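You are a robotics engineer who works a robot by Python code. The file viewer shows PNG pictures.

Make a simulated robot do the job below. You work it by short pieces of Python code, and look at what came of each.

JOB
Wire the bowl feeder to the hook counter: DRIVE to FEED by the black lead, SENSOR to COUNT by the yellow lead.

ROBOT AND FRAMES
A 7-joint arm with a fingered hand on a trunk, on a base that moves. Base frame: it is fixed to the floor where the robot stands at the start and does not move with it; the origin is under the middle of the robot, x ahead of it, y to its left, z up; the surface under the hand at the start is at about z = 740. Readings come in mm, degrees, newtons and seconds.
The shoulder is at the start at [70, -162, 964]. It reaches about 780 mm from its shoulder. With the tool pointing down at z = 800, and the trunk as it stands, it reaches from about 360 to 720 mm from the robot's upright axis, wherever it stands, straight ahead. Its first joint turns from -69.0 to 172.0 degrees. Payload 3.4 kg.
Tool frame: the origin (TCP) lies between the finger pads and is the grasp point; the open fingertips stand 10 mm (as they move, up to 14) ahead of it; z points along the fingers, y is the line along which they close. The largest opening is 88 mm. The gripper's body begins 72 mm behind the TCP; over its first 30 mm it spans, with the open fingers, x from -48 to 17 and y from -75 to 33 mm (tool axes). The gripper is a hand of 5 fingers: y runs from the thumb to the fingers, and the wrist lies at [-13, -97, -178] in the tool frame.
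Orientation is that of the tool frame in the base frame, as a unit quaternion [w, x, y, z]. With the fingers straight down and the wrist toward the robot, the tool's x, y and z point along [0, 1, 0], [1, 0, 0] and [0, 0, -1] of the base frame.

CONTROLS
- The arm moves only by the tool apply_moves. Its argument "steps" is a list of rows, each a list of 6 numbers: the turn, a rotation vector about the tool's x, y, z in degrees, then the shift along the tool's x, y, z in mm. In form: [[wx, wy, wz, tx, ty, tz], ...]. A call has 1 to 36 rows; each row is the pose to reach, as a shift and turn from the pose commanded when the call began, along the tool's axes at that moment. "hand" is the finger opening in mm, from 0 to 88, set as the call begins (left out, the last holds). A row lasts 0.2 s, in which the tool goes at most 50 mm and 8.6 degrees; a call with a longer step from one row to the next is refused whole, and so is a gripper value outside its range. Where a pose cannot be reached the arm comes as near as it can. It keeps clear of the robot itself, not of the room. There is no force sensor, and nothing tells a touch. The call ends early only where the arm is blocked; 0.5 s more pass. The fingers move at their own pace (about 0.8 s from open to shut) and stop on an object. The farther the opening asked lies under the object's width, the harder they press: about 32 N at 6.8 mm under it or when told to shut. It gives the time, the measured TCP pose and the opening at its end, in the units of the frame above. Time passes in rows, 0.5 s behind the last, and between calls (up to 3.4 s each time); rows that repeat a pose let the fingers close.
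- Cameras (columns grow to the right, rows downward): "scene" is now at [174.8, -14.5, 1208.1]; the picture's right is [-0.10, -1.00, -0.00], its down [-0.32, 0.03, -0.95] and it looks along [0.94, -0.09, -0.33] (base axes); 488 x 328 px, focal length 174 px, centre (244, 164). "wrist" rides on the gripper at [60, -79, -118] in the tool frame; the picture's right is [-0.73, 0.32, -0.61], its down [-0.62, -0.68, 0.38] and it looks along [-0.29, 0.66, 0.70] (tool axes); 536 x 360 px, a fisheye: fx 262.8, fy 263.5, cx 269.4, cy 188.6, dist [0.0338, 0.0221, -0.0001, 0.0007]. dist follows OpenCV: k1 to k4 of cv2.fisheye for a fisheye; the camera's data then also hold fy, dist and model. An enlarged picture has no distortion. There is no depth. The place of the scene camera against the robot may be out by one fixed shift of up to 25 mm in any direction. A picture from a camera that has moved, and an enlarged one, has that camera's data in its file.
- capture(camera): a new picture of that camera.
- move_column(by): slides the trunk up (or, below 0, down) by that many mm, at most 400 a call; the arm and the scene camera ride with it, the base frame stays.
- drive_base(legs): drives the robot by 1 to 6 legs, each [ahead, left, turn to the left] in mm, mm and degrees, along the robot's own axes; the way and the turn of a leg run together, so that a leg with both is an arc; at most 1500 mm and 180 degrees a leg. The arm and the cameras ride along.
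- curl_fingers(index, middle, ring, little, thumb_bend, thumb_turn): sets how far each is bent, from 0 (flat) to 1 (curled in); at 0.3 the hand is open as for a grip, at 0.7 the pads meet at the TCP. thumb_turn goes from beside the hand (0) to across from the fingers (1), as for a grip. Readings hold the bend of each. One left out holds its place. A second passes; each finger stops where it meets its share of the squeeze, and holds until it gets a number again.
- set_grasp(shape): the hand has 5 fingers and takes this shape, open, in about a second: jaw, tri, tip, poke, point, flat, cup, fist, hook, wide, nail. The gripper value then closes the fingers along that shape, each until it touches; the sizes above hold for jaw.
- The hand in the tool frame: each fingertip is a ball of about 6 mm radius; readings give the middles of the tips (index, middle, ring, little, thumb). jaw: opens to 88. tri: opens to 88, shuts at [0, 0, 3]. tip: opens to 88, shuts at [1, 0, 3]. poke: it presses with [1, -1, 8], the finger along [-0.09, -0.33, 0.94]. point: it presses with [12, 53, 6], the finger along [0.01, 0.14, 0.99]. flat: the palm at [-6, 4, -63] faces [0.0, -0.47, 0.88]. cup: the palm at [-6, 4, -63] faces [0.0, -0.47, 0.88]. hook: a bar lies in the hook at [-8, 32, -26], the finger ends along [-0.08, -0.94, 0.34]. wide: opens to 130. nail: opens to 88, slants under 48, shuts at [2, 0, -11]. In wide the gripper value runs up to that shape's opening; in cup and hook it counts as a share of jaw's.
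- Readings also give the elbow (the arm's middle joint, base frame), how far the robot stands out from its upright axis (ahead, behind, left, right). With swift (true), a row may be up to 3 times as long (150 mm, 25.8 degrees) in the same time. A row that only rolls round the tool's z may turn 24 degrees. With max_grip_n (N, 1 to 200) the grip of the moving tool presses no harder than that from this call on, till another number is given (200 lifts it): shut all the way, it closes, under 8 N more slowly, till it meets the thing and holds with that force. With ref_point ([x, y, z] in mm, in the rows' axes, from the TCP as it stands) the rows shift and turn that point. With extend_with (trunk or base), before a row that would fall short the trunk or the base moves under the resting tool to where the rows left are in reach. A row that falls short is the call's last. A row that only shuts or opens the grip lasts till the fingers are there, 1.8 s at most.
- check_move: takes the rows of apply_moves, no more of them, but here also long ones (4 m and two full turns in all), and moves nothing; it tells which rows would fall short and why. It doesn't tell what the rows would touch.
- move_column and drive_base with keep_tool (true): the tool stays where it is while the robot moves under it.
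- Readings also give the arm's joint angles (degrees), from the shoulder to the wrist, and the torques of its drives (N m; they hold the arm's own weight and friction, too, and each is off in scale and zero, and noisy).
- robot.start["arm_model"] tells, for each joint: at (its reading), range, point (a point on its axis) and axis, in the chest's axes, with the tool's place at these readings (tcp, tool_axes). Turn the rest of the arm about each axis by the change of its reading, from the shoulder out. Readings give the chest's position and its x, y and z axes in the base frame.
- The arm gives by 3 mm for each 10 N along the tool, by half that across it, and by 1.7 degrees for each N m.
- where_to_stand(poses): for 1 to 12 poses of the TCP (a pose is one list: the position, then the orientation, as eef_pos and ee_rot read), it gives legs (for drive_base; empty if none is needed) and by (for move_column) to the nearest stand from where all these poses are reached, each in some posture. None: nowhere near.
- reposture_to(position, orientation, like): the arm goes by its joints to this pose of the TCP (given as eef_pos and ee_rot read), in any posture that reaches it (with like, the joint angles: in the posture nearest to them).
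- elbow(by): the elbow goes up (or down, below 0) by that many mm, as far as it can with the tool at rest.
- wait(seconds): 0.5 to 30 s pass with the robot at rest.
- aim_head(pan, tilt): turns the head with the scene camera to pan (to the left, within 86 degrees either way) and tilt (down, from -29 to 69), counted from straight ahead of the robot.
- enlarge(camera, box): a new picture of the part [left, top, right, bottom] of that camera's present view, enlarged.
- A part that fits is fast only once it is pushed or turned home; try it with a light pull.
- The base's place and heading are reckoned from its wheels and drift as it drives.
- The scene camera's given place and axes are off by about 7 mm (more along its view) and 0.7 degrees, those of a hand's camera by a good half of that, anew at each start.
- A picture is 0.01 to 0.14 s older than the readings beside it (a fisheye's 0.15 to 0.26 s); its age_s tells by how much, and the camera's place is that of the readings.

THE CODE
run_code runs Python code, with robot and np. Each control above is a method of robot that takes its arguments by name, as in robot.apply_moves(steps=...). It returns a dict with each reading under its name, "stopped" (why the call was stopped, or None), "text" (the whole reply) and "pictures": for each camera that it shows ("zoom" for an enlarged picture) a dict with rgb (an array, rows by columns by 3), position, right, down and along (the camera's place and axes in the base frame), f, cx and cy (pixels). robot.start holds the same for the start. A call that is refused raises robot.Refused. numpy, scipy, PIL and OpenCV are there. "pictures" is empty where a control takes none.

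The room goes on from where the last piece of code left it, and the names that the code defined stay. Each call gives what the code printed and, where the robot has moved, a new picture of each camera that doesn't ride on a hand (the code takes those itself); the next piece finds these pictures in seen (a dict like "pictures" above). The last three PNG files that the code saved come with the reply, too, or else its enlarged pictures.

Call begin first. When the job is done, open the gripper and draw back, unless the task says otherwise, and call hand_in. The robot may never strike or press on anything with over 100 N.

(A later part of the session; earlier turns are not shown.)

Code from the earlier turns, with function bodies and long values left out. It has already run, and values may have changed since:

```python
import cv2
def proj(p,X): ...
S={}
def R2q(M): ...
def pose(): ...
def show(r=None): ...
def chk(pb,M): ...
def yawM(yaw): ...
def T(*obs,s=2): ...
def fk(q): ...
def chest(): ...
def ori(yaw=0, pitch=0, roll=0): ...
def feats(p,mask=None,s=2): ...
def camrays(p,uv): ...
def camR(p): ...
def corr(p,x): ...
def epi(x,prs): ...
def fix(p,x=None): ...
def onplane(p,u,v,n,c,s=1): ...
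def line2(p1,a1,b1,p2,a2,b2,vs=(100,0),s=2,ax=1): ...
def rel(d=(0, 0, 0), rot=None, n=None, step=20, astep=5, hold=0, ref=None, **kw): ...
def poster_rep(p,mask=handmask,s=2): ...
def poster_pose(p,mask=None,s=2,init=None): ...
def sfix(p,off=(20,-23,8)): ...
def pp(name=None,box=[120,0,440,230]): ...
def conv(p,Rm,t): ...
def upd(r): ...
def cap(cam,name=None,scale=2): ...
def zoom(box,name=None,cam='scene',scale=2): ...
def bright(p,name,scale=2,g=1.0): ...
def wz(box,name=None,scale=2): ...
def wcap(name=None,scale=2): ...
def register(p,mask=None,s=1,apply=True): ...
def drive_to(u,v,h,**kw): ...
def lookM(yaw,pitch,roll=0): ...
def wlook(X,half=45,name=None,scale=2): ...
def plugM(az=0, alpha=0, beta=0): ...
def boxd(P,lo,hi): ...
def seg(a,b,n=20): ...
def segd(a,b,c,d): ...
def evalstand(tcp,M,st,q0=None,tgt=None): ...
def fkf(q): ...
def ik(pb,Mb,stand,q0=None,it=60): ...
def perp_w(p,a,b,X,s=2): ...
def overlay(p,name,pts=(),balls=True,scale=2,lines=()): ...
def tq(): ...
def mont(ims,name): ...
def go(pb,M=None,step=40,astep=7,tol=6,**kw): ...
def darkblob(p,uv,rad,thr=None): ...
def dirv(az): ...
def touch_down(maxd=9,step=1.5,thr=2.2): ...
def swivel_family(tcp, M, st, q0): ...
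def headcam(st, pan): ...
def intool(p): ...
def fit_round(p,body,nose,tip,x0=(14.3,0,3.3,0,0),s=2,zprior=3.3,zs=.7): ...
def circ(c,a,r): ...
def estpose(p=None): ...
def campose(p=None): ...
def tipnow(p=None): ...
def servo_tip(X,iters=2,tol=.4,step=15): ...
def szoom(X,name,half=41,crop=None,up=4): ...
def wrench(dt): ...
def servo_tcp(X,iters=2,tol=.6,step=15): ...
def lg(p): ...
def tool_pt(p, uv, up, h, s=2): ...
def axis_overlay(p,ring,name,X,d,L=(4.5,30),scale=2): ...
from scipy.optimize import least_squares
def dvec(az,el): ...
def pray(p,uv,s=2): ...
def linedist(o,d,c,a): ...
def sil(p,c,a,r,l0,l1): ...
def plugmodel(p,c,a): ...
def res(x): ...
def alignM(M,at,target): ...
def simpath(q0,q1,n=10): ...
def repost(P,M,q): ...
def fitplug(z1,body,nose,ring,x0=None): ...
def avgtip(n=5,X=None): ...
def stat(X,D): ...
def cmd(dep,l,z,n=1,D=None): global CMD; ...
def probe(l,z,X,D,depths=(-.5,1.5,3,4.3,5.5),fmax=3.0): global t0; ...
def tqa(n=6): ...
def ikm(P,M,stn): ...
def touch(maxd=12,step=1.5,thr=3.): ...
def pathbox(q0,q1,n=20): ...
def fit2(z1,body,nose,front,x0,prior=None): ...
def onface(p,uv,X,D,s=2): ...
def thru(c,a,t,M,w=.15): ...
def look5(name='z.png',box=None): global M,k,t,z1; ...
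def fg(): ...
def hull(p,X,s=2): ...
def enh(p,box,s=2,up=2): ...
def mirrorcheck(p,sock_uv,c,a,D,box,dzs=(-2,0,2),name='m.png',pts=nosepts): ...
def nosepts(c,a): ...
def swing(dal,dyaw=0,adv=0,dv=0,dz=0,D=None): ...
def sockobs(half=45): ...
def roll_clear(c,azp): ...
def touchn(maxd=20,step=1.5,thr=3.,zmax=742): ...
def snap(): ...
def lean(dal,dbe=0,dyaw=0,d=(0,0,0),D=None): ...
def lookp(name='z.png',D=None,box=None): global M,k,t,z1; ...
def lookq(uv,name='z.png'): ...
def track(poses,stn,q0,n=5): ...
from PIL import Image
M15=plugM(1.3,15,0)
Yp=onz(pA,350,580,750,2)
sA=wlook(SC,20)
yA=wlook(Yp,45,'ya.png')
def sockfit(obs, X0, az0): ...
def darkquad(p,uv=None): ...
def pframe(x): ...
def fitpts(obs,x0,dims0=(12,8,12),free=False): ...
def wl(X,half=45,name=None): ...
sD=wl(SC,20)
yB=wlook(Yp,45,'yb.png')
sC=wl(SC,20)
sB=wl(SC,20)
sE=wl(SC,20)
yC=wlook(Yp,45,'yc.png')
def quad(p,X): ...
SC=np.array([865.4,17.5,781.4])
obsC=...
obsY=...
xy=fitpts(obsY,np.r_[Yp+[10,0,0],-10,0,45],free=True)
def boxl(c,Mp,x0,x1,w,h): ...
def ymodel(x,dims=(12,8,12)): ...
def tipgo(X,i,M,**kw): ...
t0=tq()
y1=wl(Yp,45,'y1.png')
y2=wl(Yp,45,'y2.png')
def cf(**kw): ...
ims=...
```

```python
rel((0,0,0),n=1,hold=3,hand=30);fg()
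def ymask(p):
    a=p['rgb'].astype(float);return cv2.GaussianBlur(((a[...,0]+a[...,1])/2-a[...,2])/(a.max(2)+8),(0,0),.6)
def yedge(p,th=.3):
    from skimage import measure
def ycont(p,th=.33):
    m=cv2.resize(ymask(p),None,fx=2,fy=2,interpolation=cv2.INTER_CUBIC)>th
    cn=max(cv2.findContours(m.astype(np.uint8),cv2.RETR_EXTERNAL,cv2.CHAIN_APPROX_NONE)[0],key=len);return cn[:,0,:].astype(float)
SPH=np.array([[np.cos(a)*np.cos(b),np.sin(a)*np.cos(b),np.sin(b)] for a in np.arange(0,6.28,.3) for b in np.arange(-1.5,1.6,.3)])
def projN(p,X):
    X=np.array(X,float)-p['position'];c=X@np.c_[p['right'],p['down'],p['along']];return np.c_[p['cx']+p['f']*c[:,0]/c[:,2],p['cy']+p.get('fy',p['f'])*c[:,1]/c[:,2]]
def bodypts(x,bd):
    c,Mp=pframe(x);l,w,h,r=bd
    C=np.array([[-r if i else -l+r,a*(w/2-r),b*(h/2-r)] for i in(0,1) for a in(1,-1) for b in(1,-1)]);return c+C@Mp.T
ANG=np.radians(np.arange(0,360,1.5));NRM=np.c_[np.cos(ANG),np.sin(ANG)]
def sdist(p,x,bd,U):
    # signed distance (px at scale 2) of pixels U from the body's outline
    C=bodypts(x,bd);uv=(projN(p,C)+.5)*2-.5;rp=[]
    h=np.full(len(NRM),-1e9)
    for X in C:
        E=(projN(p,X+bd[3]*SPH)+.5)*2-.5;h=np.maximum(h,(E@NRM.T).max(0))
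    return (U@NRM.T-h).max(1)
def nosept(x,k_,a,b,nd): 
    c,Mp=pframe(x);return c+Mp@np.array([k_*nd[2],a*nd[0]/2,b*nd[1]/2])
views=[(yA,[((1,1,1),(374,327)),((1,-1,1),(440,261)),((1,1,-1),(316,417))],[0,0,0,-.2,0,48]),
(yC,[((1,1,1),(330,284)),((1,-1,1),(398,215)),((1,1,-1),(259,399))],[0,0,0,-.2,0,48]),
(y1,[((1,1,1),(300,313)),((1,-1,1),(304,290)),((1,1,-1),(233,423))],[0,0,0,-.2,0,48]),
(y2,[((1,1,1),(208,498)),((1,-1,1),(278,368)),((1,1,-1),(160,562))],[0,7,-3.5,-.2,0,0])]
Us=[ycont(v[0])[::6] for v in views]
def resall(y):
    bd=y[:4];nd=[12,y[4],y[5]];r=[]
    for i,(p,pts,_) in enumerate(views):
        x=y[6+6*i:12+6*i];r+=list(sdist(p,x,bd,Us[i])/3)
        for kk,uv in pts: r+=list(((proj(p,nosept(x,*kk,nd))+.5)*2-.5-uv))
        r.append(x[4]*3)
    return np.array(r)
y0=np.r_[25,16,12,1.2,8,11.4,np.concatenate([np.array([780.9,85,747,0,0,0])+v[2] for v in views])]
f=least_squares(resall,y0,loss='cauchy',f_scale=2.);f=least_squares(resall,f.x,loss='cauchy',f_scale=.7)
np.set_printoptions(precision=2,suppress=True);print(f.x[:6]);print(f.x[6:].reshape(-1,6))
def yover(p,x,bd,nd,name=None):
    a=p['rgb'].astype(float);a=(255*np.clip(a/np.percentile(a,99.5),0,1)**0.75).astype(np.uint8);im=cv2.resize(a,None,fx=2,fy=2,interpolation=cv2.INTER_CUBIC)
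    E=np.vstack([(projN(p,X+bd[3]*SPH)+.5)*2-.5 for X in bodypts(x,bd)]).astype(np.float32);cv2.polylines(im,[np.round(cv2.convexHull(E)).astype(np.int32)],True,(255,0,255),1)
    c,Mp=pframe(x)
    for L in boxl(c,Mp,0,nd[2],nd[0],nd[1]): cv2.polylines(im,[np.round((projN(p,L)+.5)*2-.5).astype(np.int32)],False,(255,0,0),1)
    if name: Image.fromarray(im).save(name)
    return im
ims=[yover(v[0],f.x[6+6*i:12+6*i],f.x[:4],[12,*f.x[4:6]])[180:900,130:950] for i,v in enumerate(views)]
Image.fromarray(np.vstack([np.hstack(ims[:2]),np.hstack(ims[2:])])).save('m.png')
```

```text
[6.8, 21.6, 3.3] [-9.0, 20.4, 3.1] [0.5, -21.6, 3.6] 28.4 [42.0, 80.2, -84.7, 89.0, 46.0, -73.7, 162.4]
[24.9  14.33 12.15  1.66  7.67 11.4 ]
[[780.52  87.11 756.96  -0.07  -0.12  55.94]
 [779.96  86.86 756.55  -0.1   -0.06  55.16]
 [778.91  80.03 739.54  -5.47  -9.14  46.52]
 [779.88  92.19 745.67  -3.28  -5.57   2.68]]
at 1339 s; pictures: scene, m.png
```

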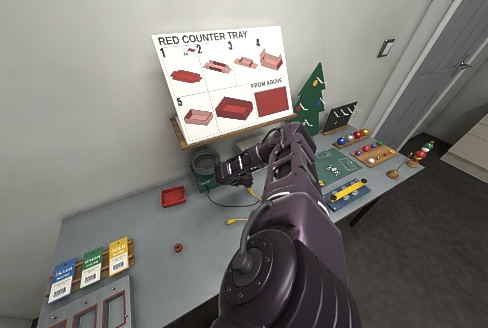

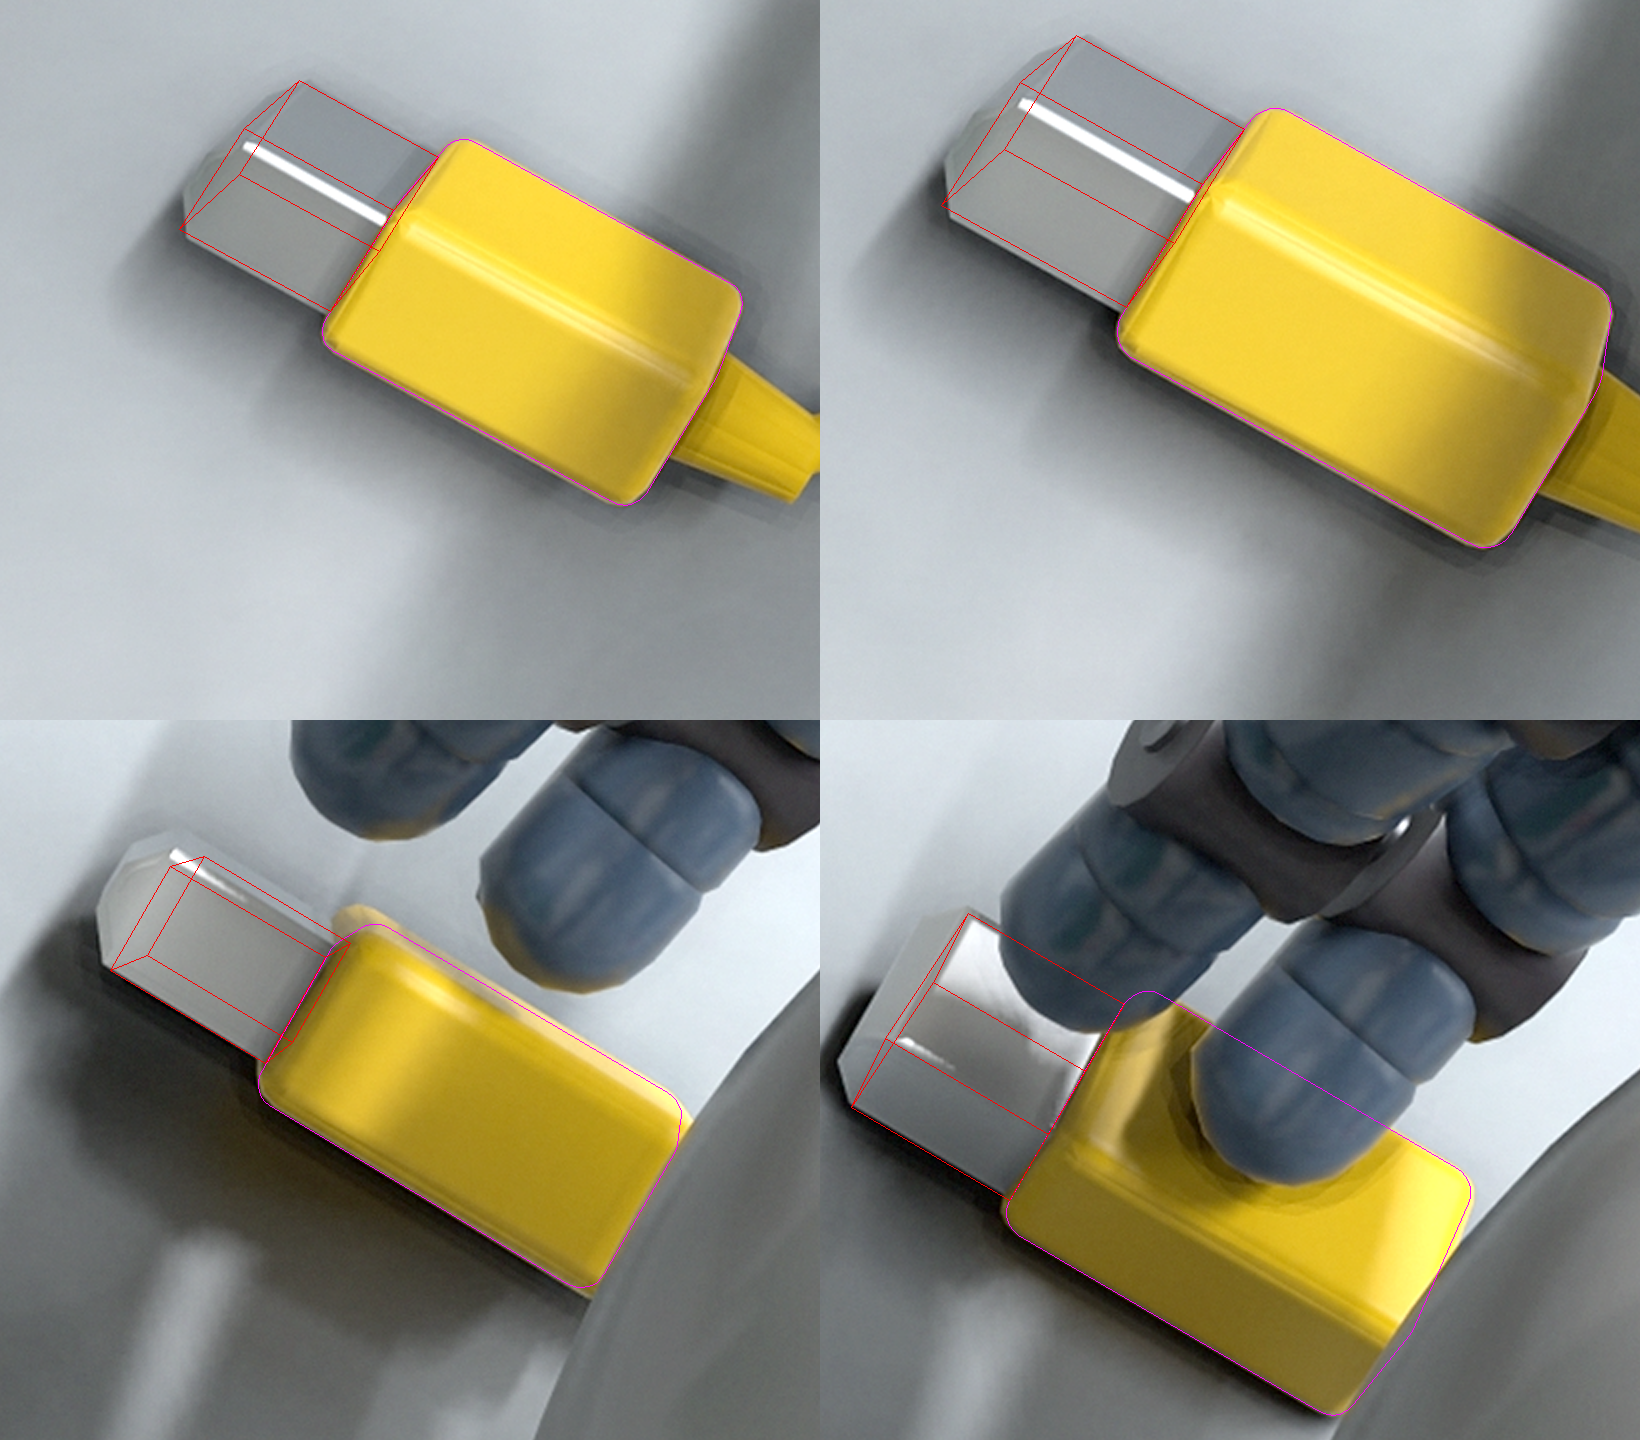

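```python
def keep(U,f_): return np.array([u for u in U if f_(u)])
Us2=[keep(ycont(yA)[::8],lambda u:u[0]<790 or u[1]<520),keep(ycont(yC)[::8],lambda u:u[0]<835 or u[1]<530),
 np.array([(420,580),(560,662),(710,752),(510,372),(650,455),(790,543),(388,535),(465,378)],float),
 np.array([(335,700),(480,785),(620,868),(313,668),(700,588),(765,625),(783,660)],float)]
def unpack(y):
    xs_=[np.r_[y[8+3*i:11+3*i],y[6] if i<3 else y[20],0,y[7] if i<3 else 0] for i in range(4)];return y[:4],[y[21],y[4],y[5]],xs_
def resall(y):
    bd,nd,xs_=unpack(y);r=[]
    for i,(p,pts,_) in enumerate(views):
        x=xs_[i];r+=list(sdist(p,x,bd,Us2[i])/(3 if i<2 else 1))
        for kk,uv in pts: r+=list(((proj(p,nosept(x,*kk,nd))+.5)*2-.5-uv)*.6)
        th=np.radians(x[5]);r.append((x[2]-741-((bd[1]/2-bd[3])*np.sin(th)+(bd[2]/2-bd[3])*np.cos(th)+bd[3]))*1.5)
    return np.array(r)
y0=np.r_[25,16,12,1.4,8,11.4,0,48,780.5,86,750.5,780.5,86,750.5,780.5,86,750.5,780.5,93,747,0,11.8]
f=least_squares(resall,y0,loss='soft_l1',f_scale=1.5);bd,nd,xs_=unpack(f.x);print(bd,nd,np.array(xs_),np.abs(f.fun).max())
ims=[yover(v[0],xs_[i],bd,nd)[180:900,130:950] for i,v in enumerate(views)]
Image.fromarray(np.vstack([np.hstack(ims[:2]),np.hstack(ims[2:])])).save('m.png')
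```

```text
[26.04 15.14 11.72  2.02] [np.float64(11.563213997788868), np.float64(7.754069128001845), np.float64(11.121897080901675)] [[781.01  85.41 748.96  -0.01   0.    46.85]
 [780.21  85.   749.92  -0.01   0.    46.85]
 [781.32  87.05 750.42  -0.01   0.    46.85]
 [780.42  92.81 746.8    0.24   0.     0.  ]] 3.0962450350252766
at 1339 s; pictures: m.png
```

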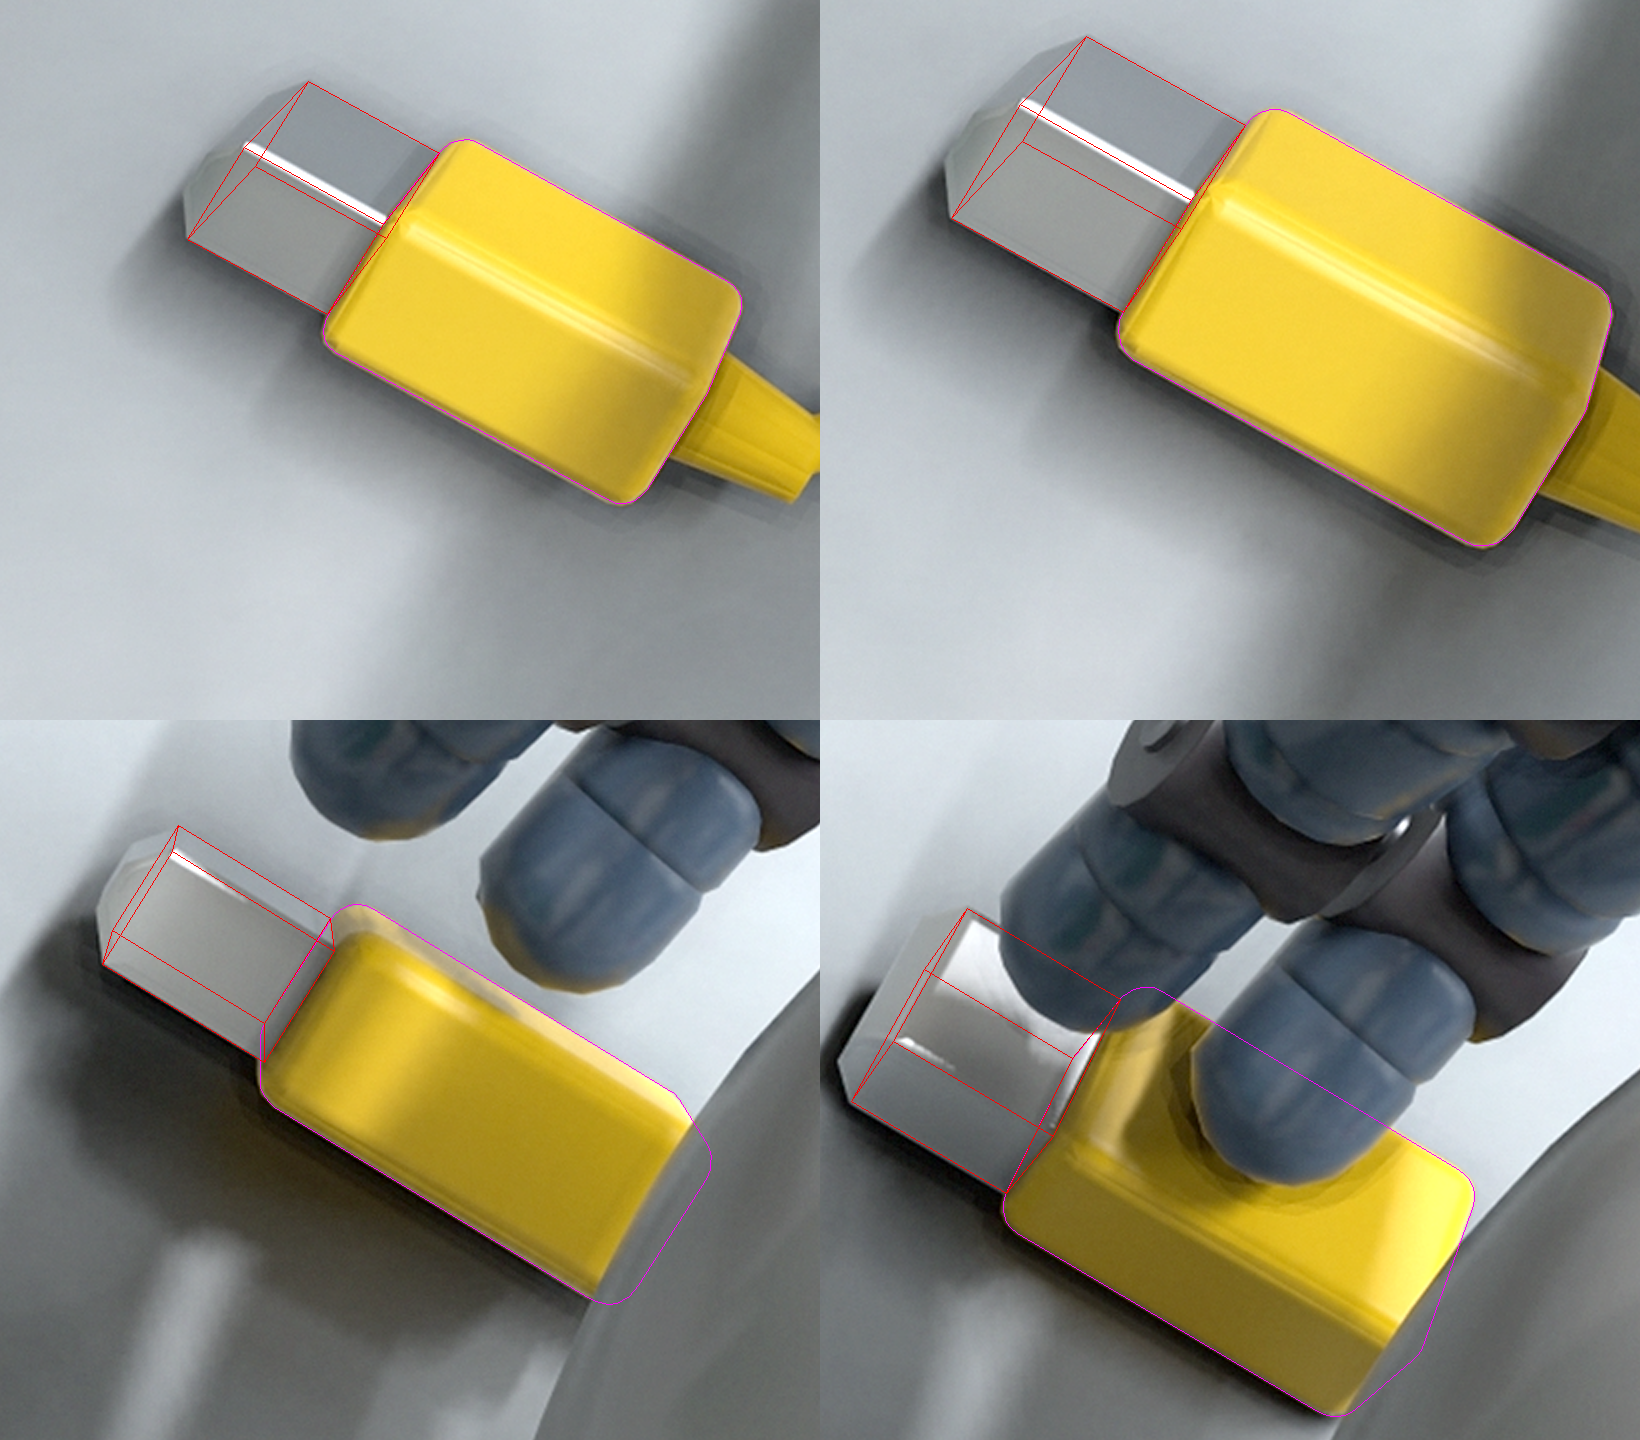

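```python
BD=np.array([26.04,15.14,11.72,2.0]);ND=np.array([11.56,7.75,11.12])
rel((0,0,0),n=1,hold=3,hand=14);fg()
Mb=plugM(0,13,20);ft=np.array(S['fingertips'])
print('heights rel thumb',(Mb@(ft[0]-ft[4])).round(1),(Mb@(ft[1]-ft[4])).round(1))
tipgo((767,76,800),4,Mb,step=15);show()
tipgo((767,77,766),4,Mb,step=8);t0=tq()
Yp=np.array([772,90,748.]);ims=[wl(Yp,45)['rgb']]
tipgo((767,88,761.3),4,Mb,step=2.5);print(wrench(tq()-t0).round(1))
tipgo((767,96,759.6),4,Mb,step=2.5);print(wrench(tq()-t0).round(1));ims.append(wl(Yp,45)['rgb'])
tipgo((767,103,759.3),4,Mb,step=2);print(wrench(tq()-t0).round(1));y4=wl(Yp,45,'y.png');ims.append(y4['rgb']);mont(ims,'m.png');fg()
```

```text
[7.5, 13.1, 2.3] [-7.9, 12.7, 3.0] [0.0, -14.3, 1.8] 15.7 [42.0, 80.2, -84.7, 89.0, 46.0, -73.7, 162.4]
heights rel thumb [  7.4 -26.2  -8.2] [ -7.4 -24.4 -12. ]
t 1341.9 tcp(bench) [766.6  62.7 797.3] x [ 0.98 -0.08  0.21] y [-0.   -0.94 -0.34] z [ 0.22  0.33 -0.92] w 15.8 stopped None
  joints [34.3, 89.2, -87.5, 78.2, 71.0, -39.5, 143.0] elbow [ 548.33   65.26 1190.9 ] robot [182.25 375.59] 38.49 chest z 1219.8999999999999
[-1.1 -0.1  3.4]
[-0.3 -0.6  2.5]
[-0.6 -0.1  0.9]
[7.5, 13.1, 2.3] [-7.9, 12.7, 3.0] [0.2, -14.3, 3.1] 15.6 [32.5, 82.2, -87.7, 74.4, 66.3, -38.3, 149.2]
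at 1349 s; pictures: scene, y.png, m.png
```

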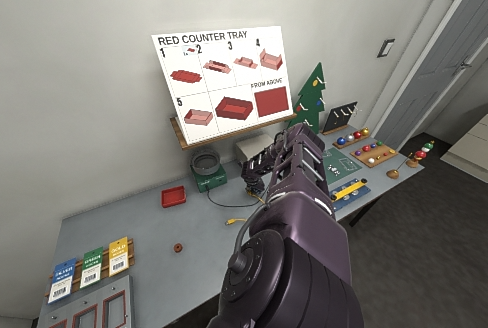

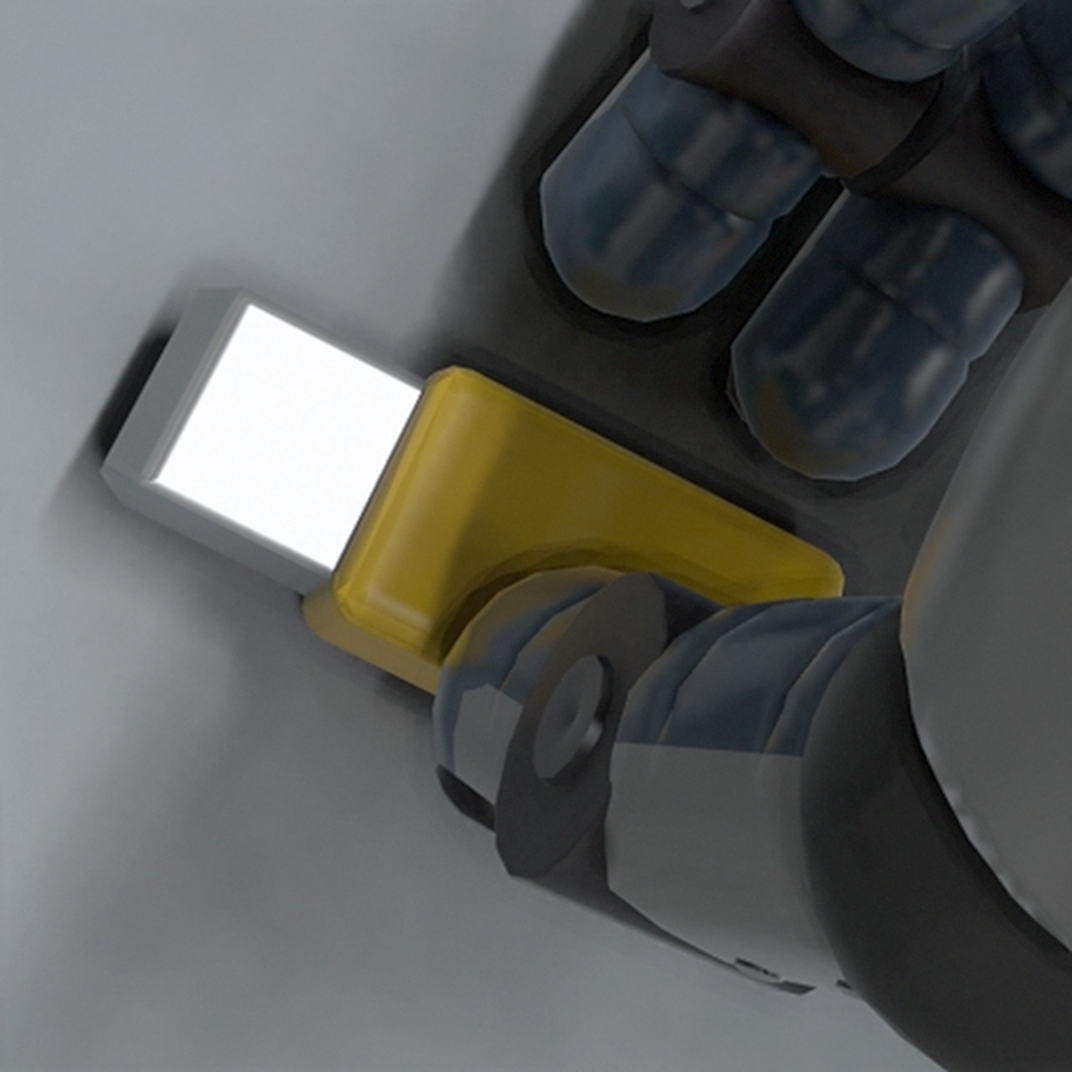

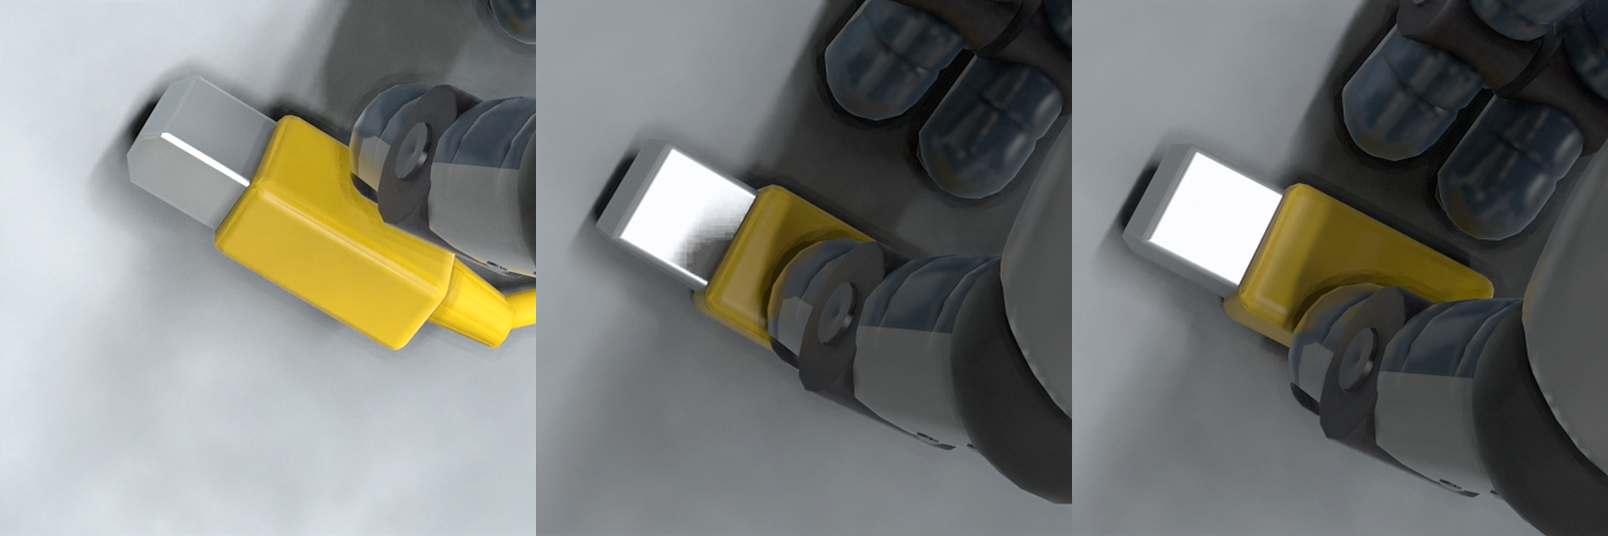

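```python
def yfit(p,pts,U,x0,prior=None,name=None,verbose=True):
    U=np.array(U,float)
    def res(x):
        r=list(sdist(p,x,BD,U)) if len(U) else []
        for kk,uv in pts: r+=list(((proj(p,nosept(x,*kk,ND))+.5)*2-.5-uv)*.6)
        if prior is not None: r+=list(prior(x))
        return np.array(r)
    f=least_squares(res,np.array(x0,float),loss='soft_l1',f_scale=1.5)
    if verbose: print('fit',f.x.round(2),'maxres',np.abs(f.fun).max().round(1))
    if name: yover(p,f.x,BD,ND,name)
    return f.x
def tips(p=None):
    t_,M_=campose(p) if p is not None else pose();return np.array([t_+M_@np.array(S['fingertips'][i]) for i in(0,1,4)])
x=yfit(y4,[((1,1,1),(151,481)),((1,-1,1),(246,289)),((1,1,-1),(125,503))],[(490,378),(650,462),(815,550),(843,583),(303,612),(335,645),(420,686)],[780.5,93,747,0,0,0],lambda x:[x[4]*3],'o.png')
print(tips(y4)-x[:3],tips()-x[:3],pose()[0])
```

```text
fit [781.47  93.55 744.98   2.9    0.14   4.86] maxres 4.1
[[ -5.46 -18.96   6.21]
 [-20.3  -17.19   2.38]
 [-12.47   7.61  13.25]] [[ -6.82 -18.42   7.06]
 [-21.66 -16.66   3.25]
 [-13.83   8.16  14.09]] [766.78  87.24 757.  ]
at 1349 s; pictures: o.png
```

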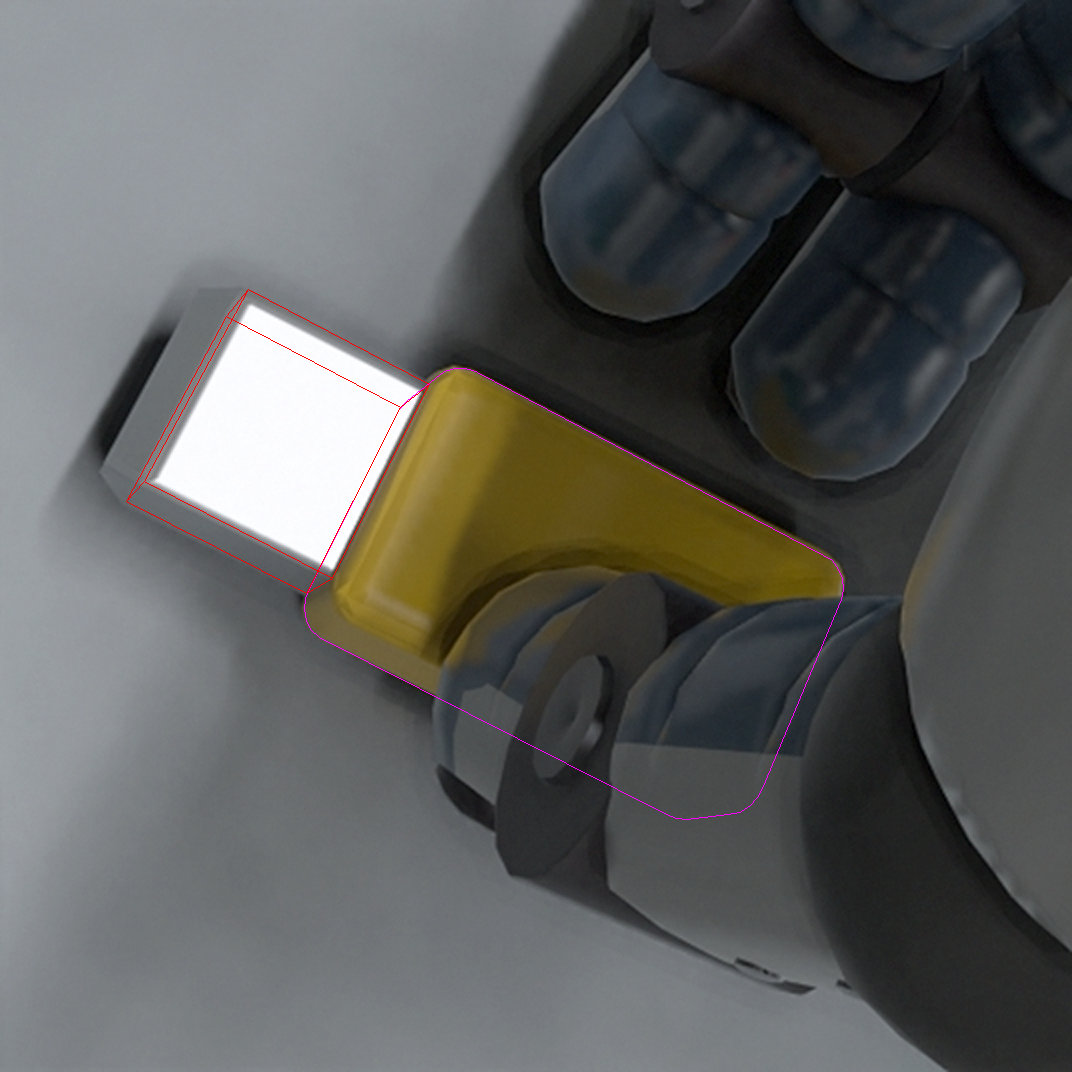

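```python
ims=[]
rel((-.5,3,-.3),rot=(-7,0,1.5),ref=tips()[1],astep=2);print(wrench(tq()-t0).round(1));ims.append(wl(Yp,45)['rgb']);fg()
rel((0,.5,0),rot=(-7,0,0),ref=tips()[1],astep=2);print(wrench(tq()-t0).round(1));ims.append(wl(Yp,45)['rgb']);fg()
rel((0,0,0),rot=(-7,0,0),ref=tips()[1],astep=2);print(wrench(tq()-t0).round(1));y5=wl(Yp,45,'y.png');ims.append(y5['rgb']);fg()
mont(ims,'m.png');print(tips());show()
```

```text
[-0.7 -0.3  2. ]
[7.5, 13.1, 2.3] [-7.9, 12.7, 3.0] [0.2, -14.3, 3.1] 15.9 [33.9, 80.5, -87.5, 76.8, 57.0, -46.6, 155.1]
[ 0.4 -1.1  0.2]
[7.5, 13.1, 2.3] [-7.9, 12.7, 3.0] [0.2, -13.7, 3.0] 13.2 [35.2, 77.6, -87.5, 77.0, 51.0, -55.5, 158.8]
[ 0.6 -1.7 -1.2]
[7.5, 13.1, 2.3] [-7.9, 12.7, 3.0] [0.2, -13.7, 3.0] 13.2 [42.1, 75.1, -95.4, 77.5, 47.8, -62.9, 162.3]
[[773.05  81.26 753.54]
 [758.17  81.16 749.49]
 [765.25 107.81 750.96]]
t 1354.2 tcp(bench) [764.8  94.1 754. ] x [0.98 0.03 0.22] y [ 0.03 -1.    0.01] z [ 0.22 -0.   -0.98] w 13.2 stopped None
  joints [42.1, 75.1, -95.4, 77.5, 47.8, -62.9, 162.3] elbow [ 574.83  109.88 1135.5 ] robot [182.25 375.59] 38.49 chest z 1213.7999999999997
at 1354 s; pictures: scene, y.png, m.png
```

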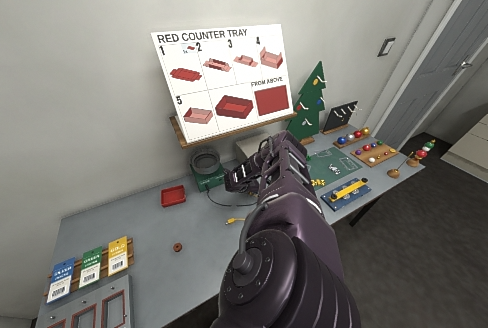

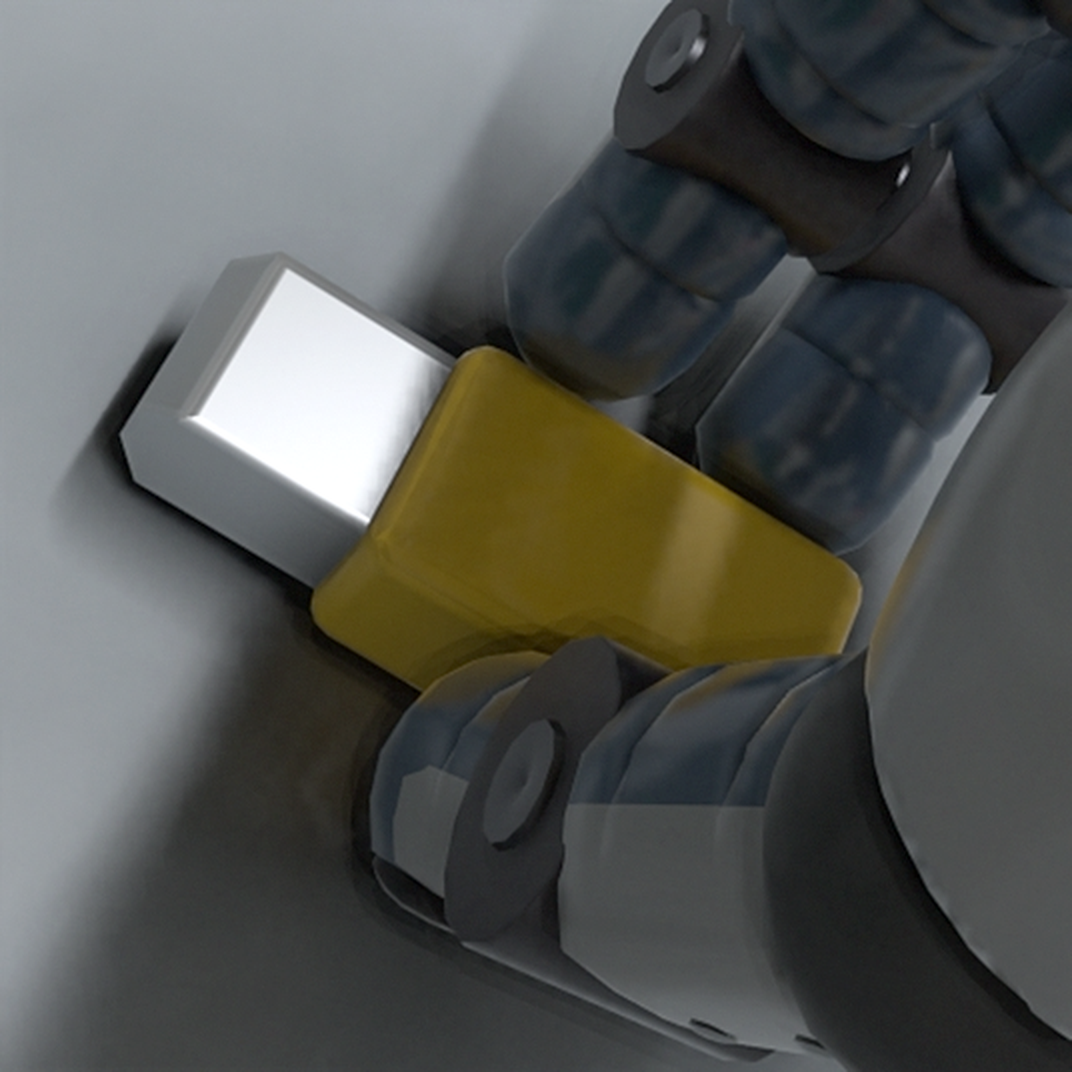

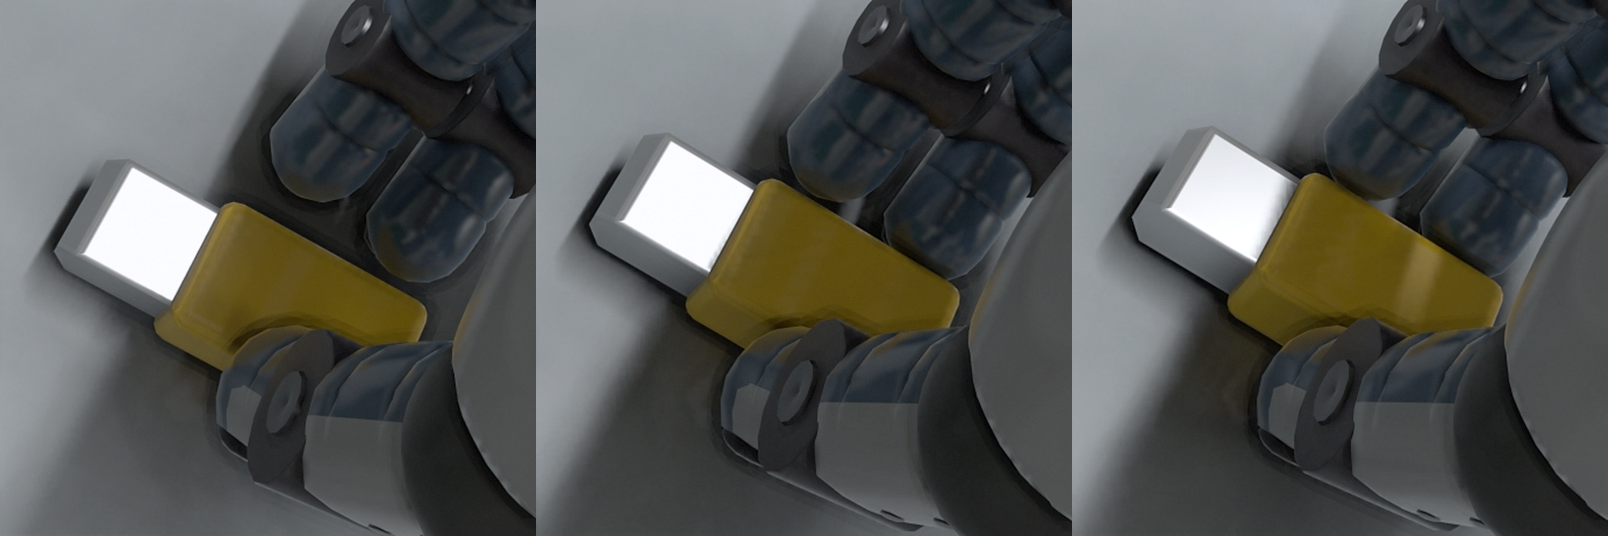

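```python
t0=tq()
for i in range(4):
    rel((0,0,-1),n=1);F_=wrench(tq()-t0);print(tips()[:,2].round(1),F_.round(1))
    if F_[2]>2.0 or tips()[1,2]<746.6: break
y6=wl(Yp,45,'y1.png')
rel((0,0,0),n=1,hold=3,hand=0,max_grip_n=14);fg()
y7=wl(Yp,45,'y.png');print(tips(y7),wrench(tq()-t0).round(1))
```

```text
[751.8 747.8 749.3] [-0.7  0.5  1.9]
[751.5 747.5 749. ] [ 0.6 -0.3  0.8]
[751.7 747.6 749. ] [ 1.6 -0.4  1.4]
[751.4 748.  750.2] [ 1.4 -0.9  6.2]
[6.7, 11.0, 3.5] [-7.9, 11.0, 2.7] [0.5, -11.7, 1.8] 12.0 [41.7, 74.7, -95.4, 76.5, 47.8, -62.4, 162.2]
[[774.43  81.51 748.85]
 [760.02  81.05 746.41]
 [767.36 104.01 748.8 ]] [ 1.9 -2.1  3.4]
at 1359 s; pictures: scene, y1.png, y.png
```

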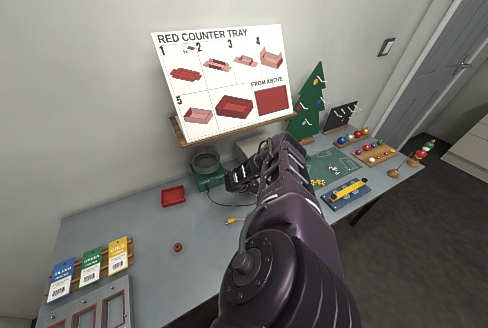

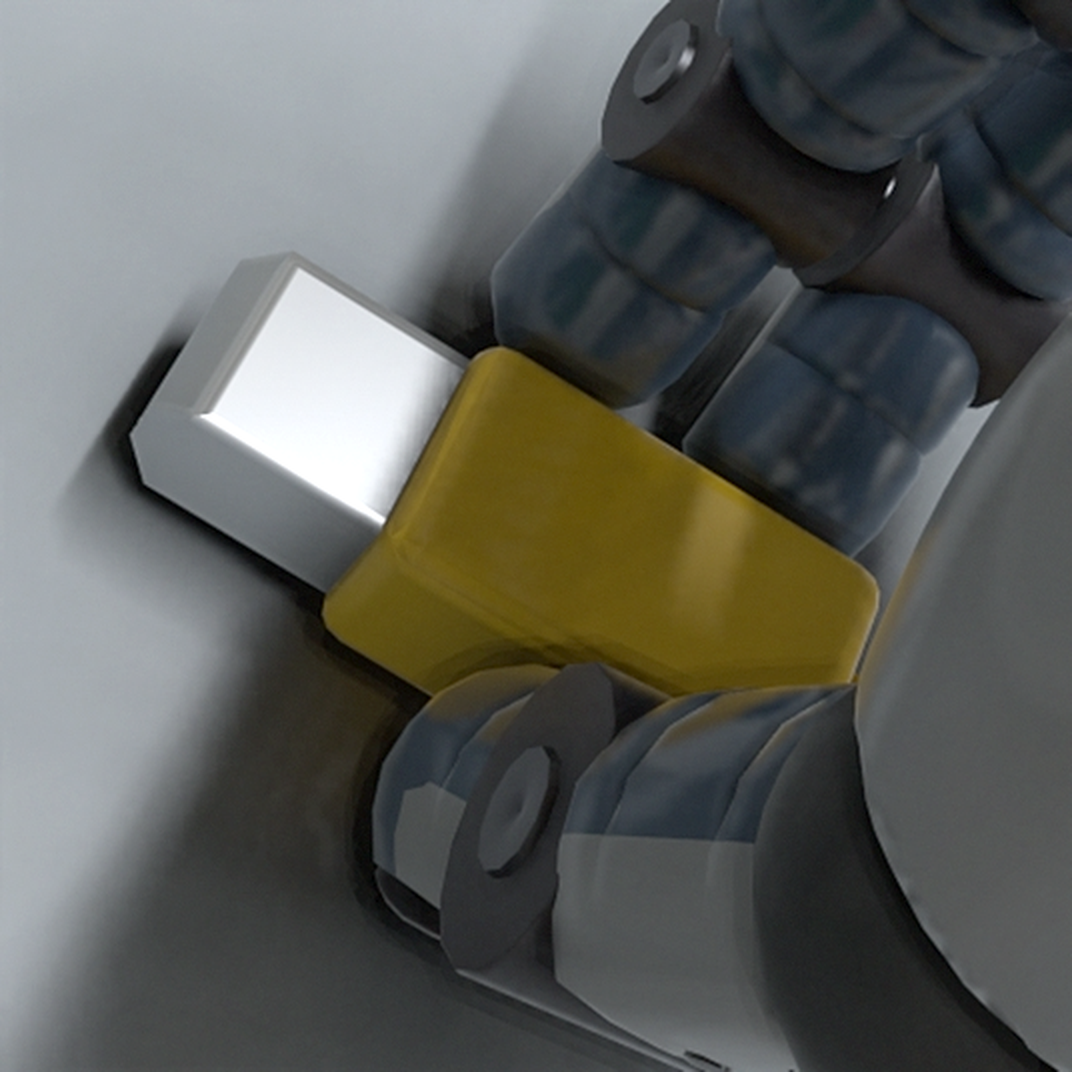

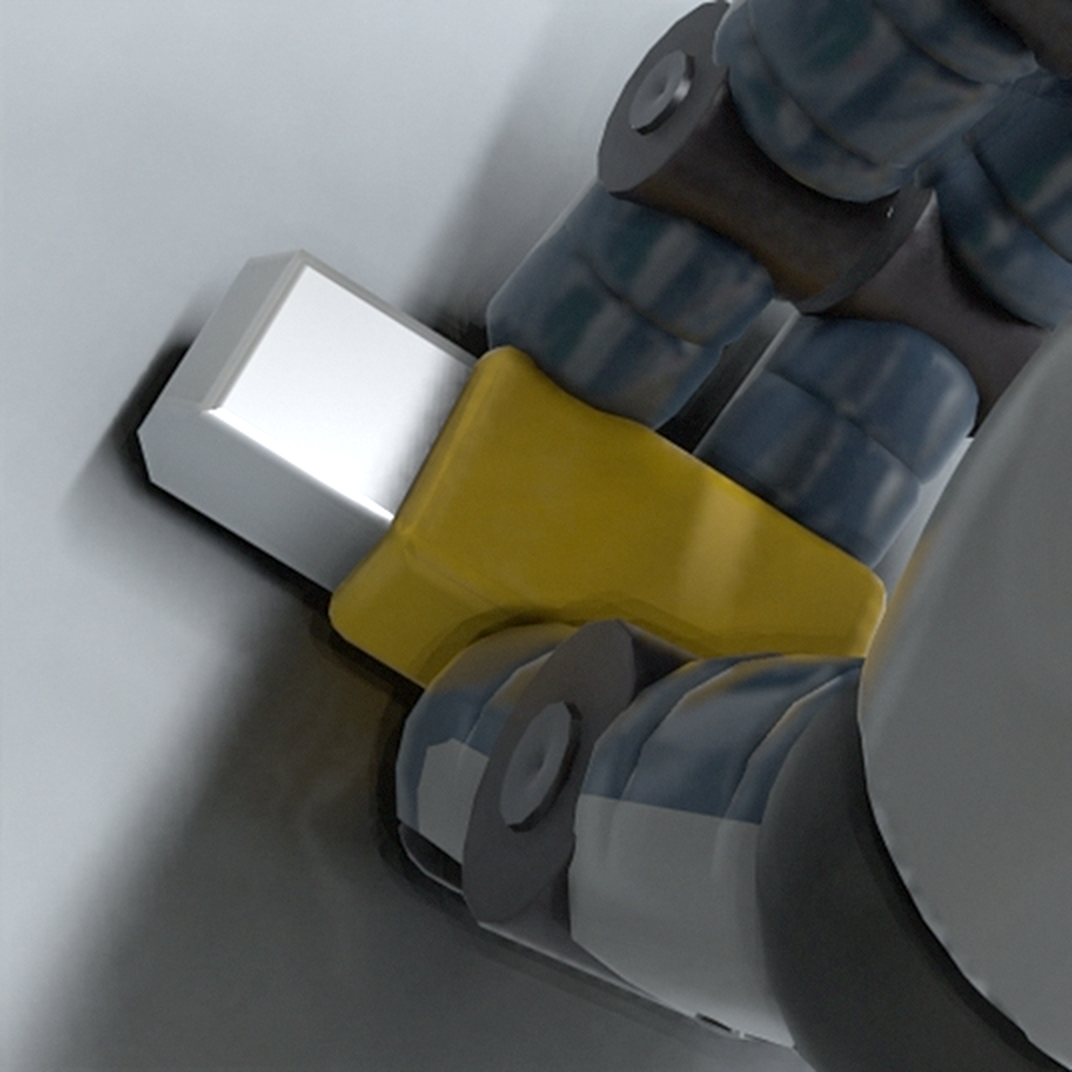

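```python
x7=yfit(y7,[((1,1,1),(209,410)),((1,-1,1),(301,250)),((1,1,-1),(151,483))],[(329,610),(352,645),(410,681),(497,346),(700,457),(860,562),(886,600)],[781,92.5,747,2,0,0],lambda x:[x[4]*3,x[5]*1,(x[2]-746.86)*.3],'o.png')
def totool(x,p):
    t_,M_=campose(p);c,Mp=pframe(x);return M_.T@(c-t_),M_.T@Mp
ct,Mt=totool(x7,y7);print(ct,Mt)
BOXY=[180,165,290,275]
def hs(name=None): upd(robot.wait(seconds=.6));return wz(BOXY,name)
h0=hs()
rel((0,0,20),step=5);h1=hs();fg()
rel((10,-30,16),step=8);h2=hs('h.png');fg();show()
mont([h0['rgb'],h1['rgb'],h2['rgb']],'m.png')
```

```text
fit [779.77  92.04 747.29   0.92   0.57   4.27] maxres 4.3
[11.89  0.6   6.11] [[ 0.98  0.03  0.21]
 [ 0.01 -1.    0.09]
 [ 0.21 -0.08 -0.97]]
[7.9, 11.4, 2.7] [-7.9, 11.0, 2.7] [-0.3, -11.8, 2.3] 11.6 [43.0, 77.6, -94.3, 80.8, 47.8, -64.9, 161.5]
[6.9, 10.7, 3.5] [-7.9, 11.0, 2.7] [0.2, -12.3, 2.9] 10.9 [42.9, 80.9, -93.5, 79.1, 49.4, -62.0, 157.0]
t 1363.8 tcp(bench) [774.4  66.1 785.3] x [0.98 0.03 0.22] y [ 0.03 -1.    0.01] z [ 0.22 -0.01 -0.98] w 10.9 stopped None
  joints [42.9, 80.9, -93.5, 79.1, 49.4, -62.0, 157.0] elbow [ 567.18   92.44 1157.2 ] robot [182.25 375.59] 38.49 chest z 1214.1999999999998
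at 1364 s; pictures: scene, o.png, h.png, m.png
```

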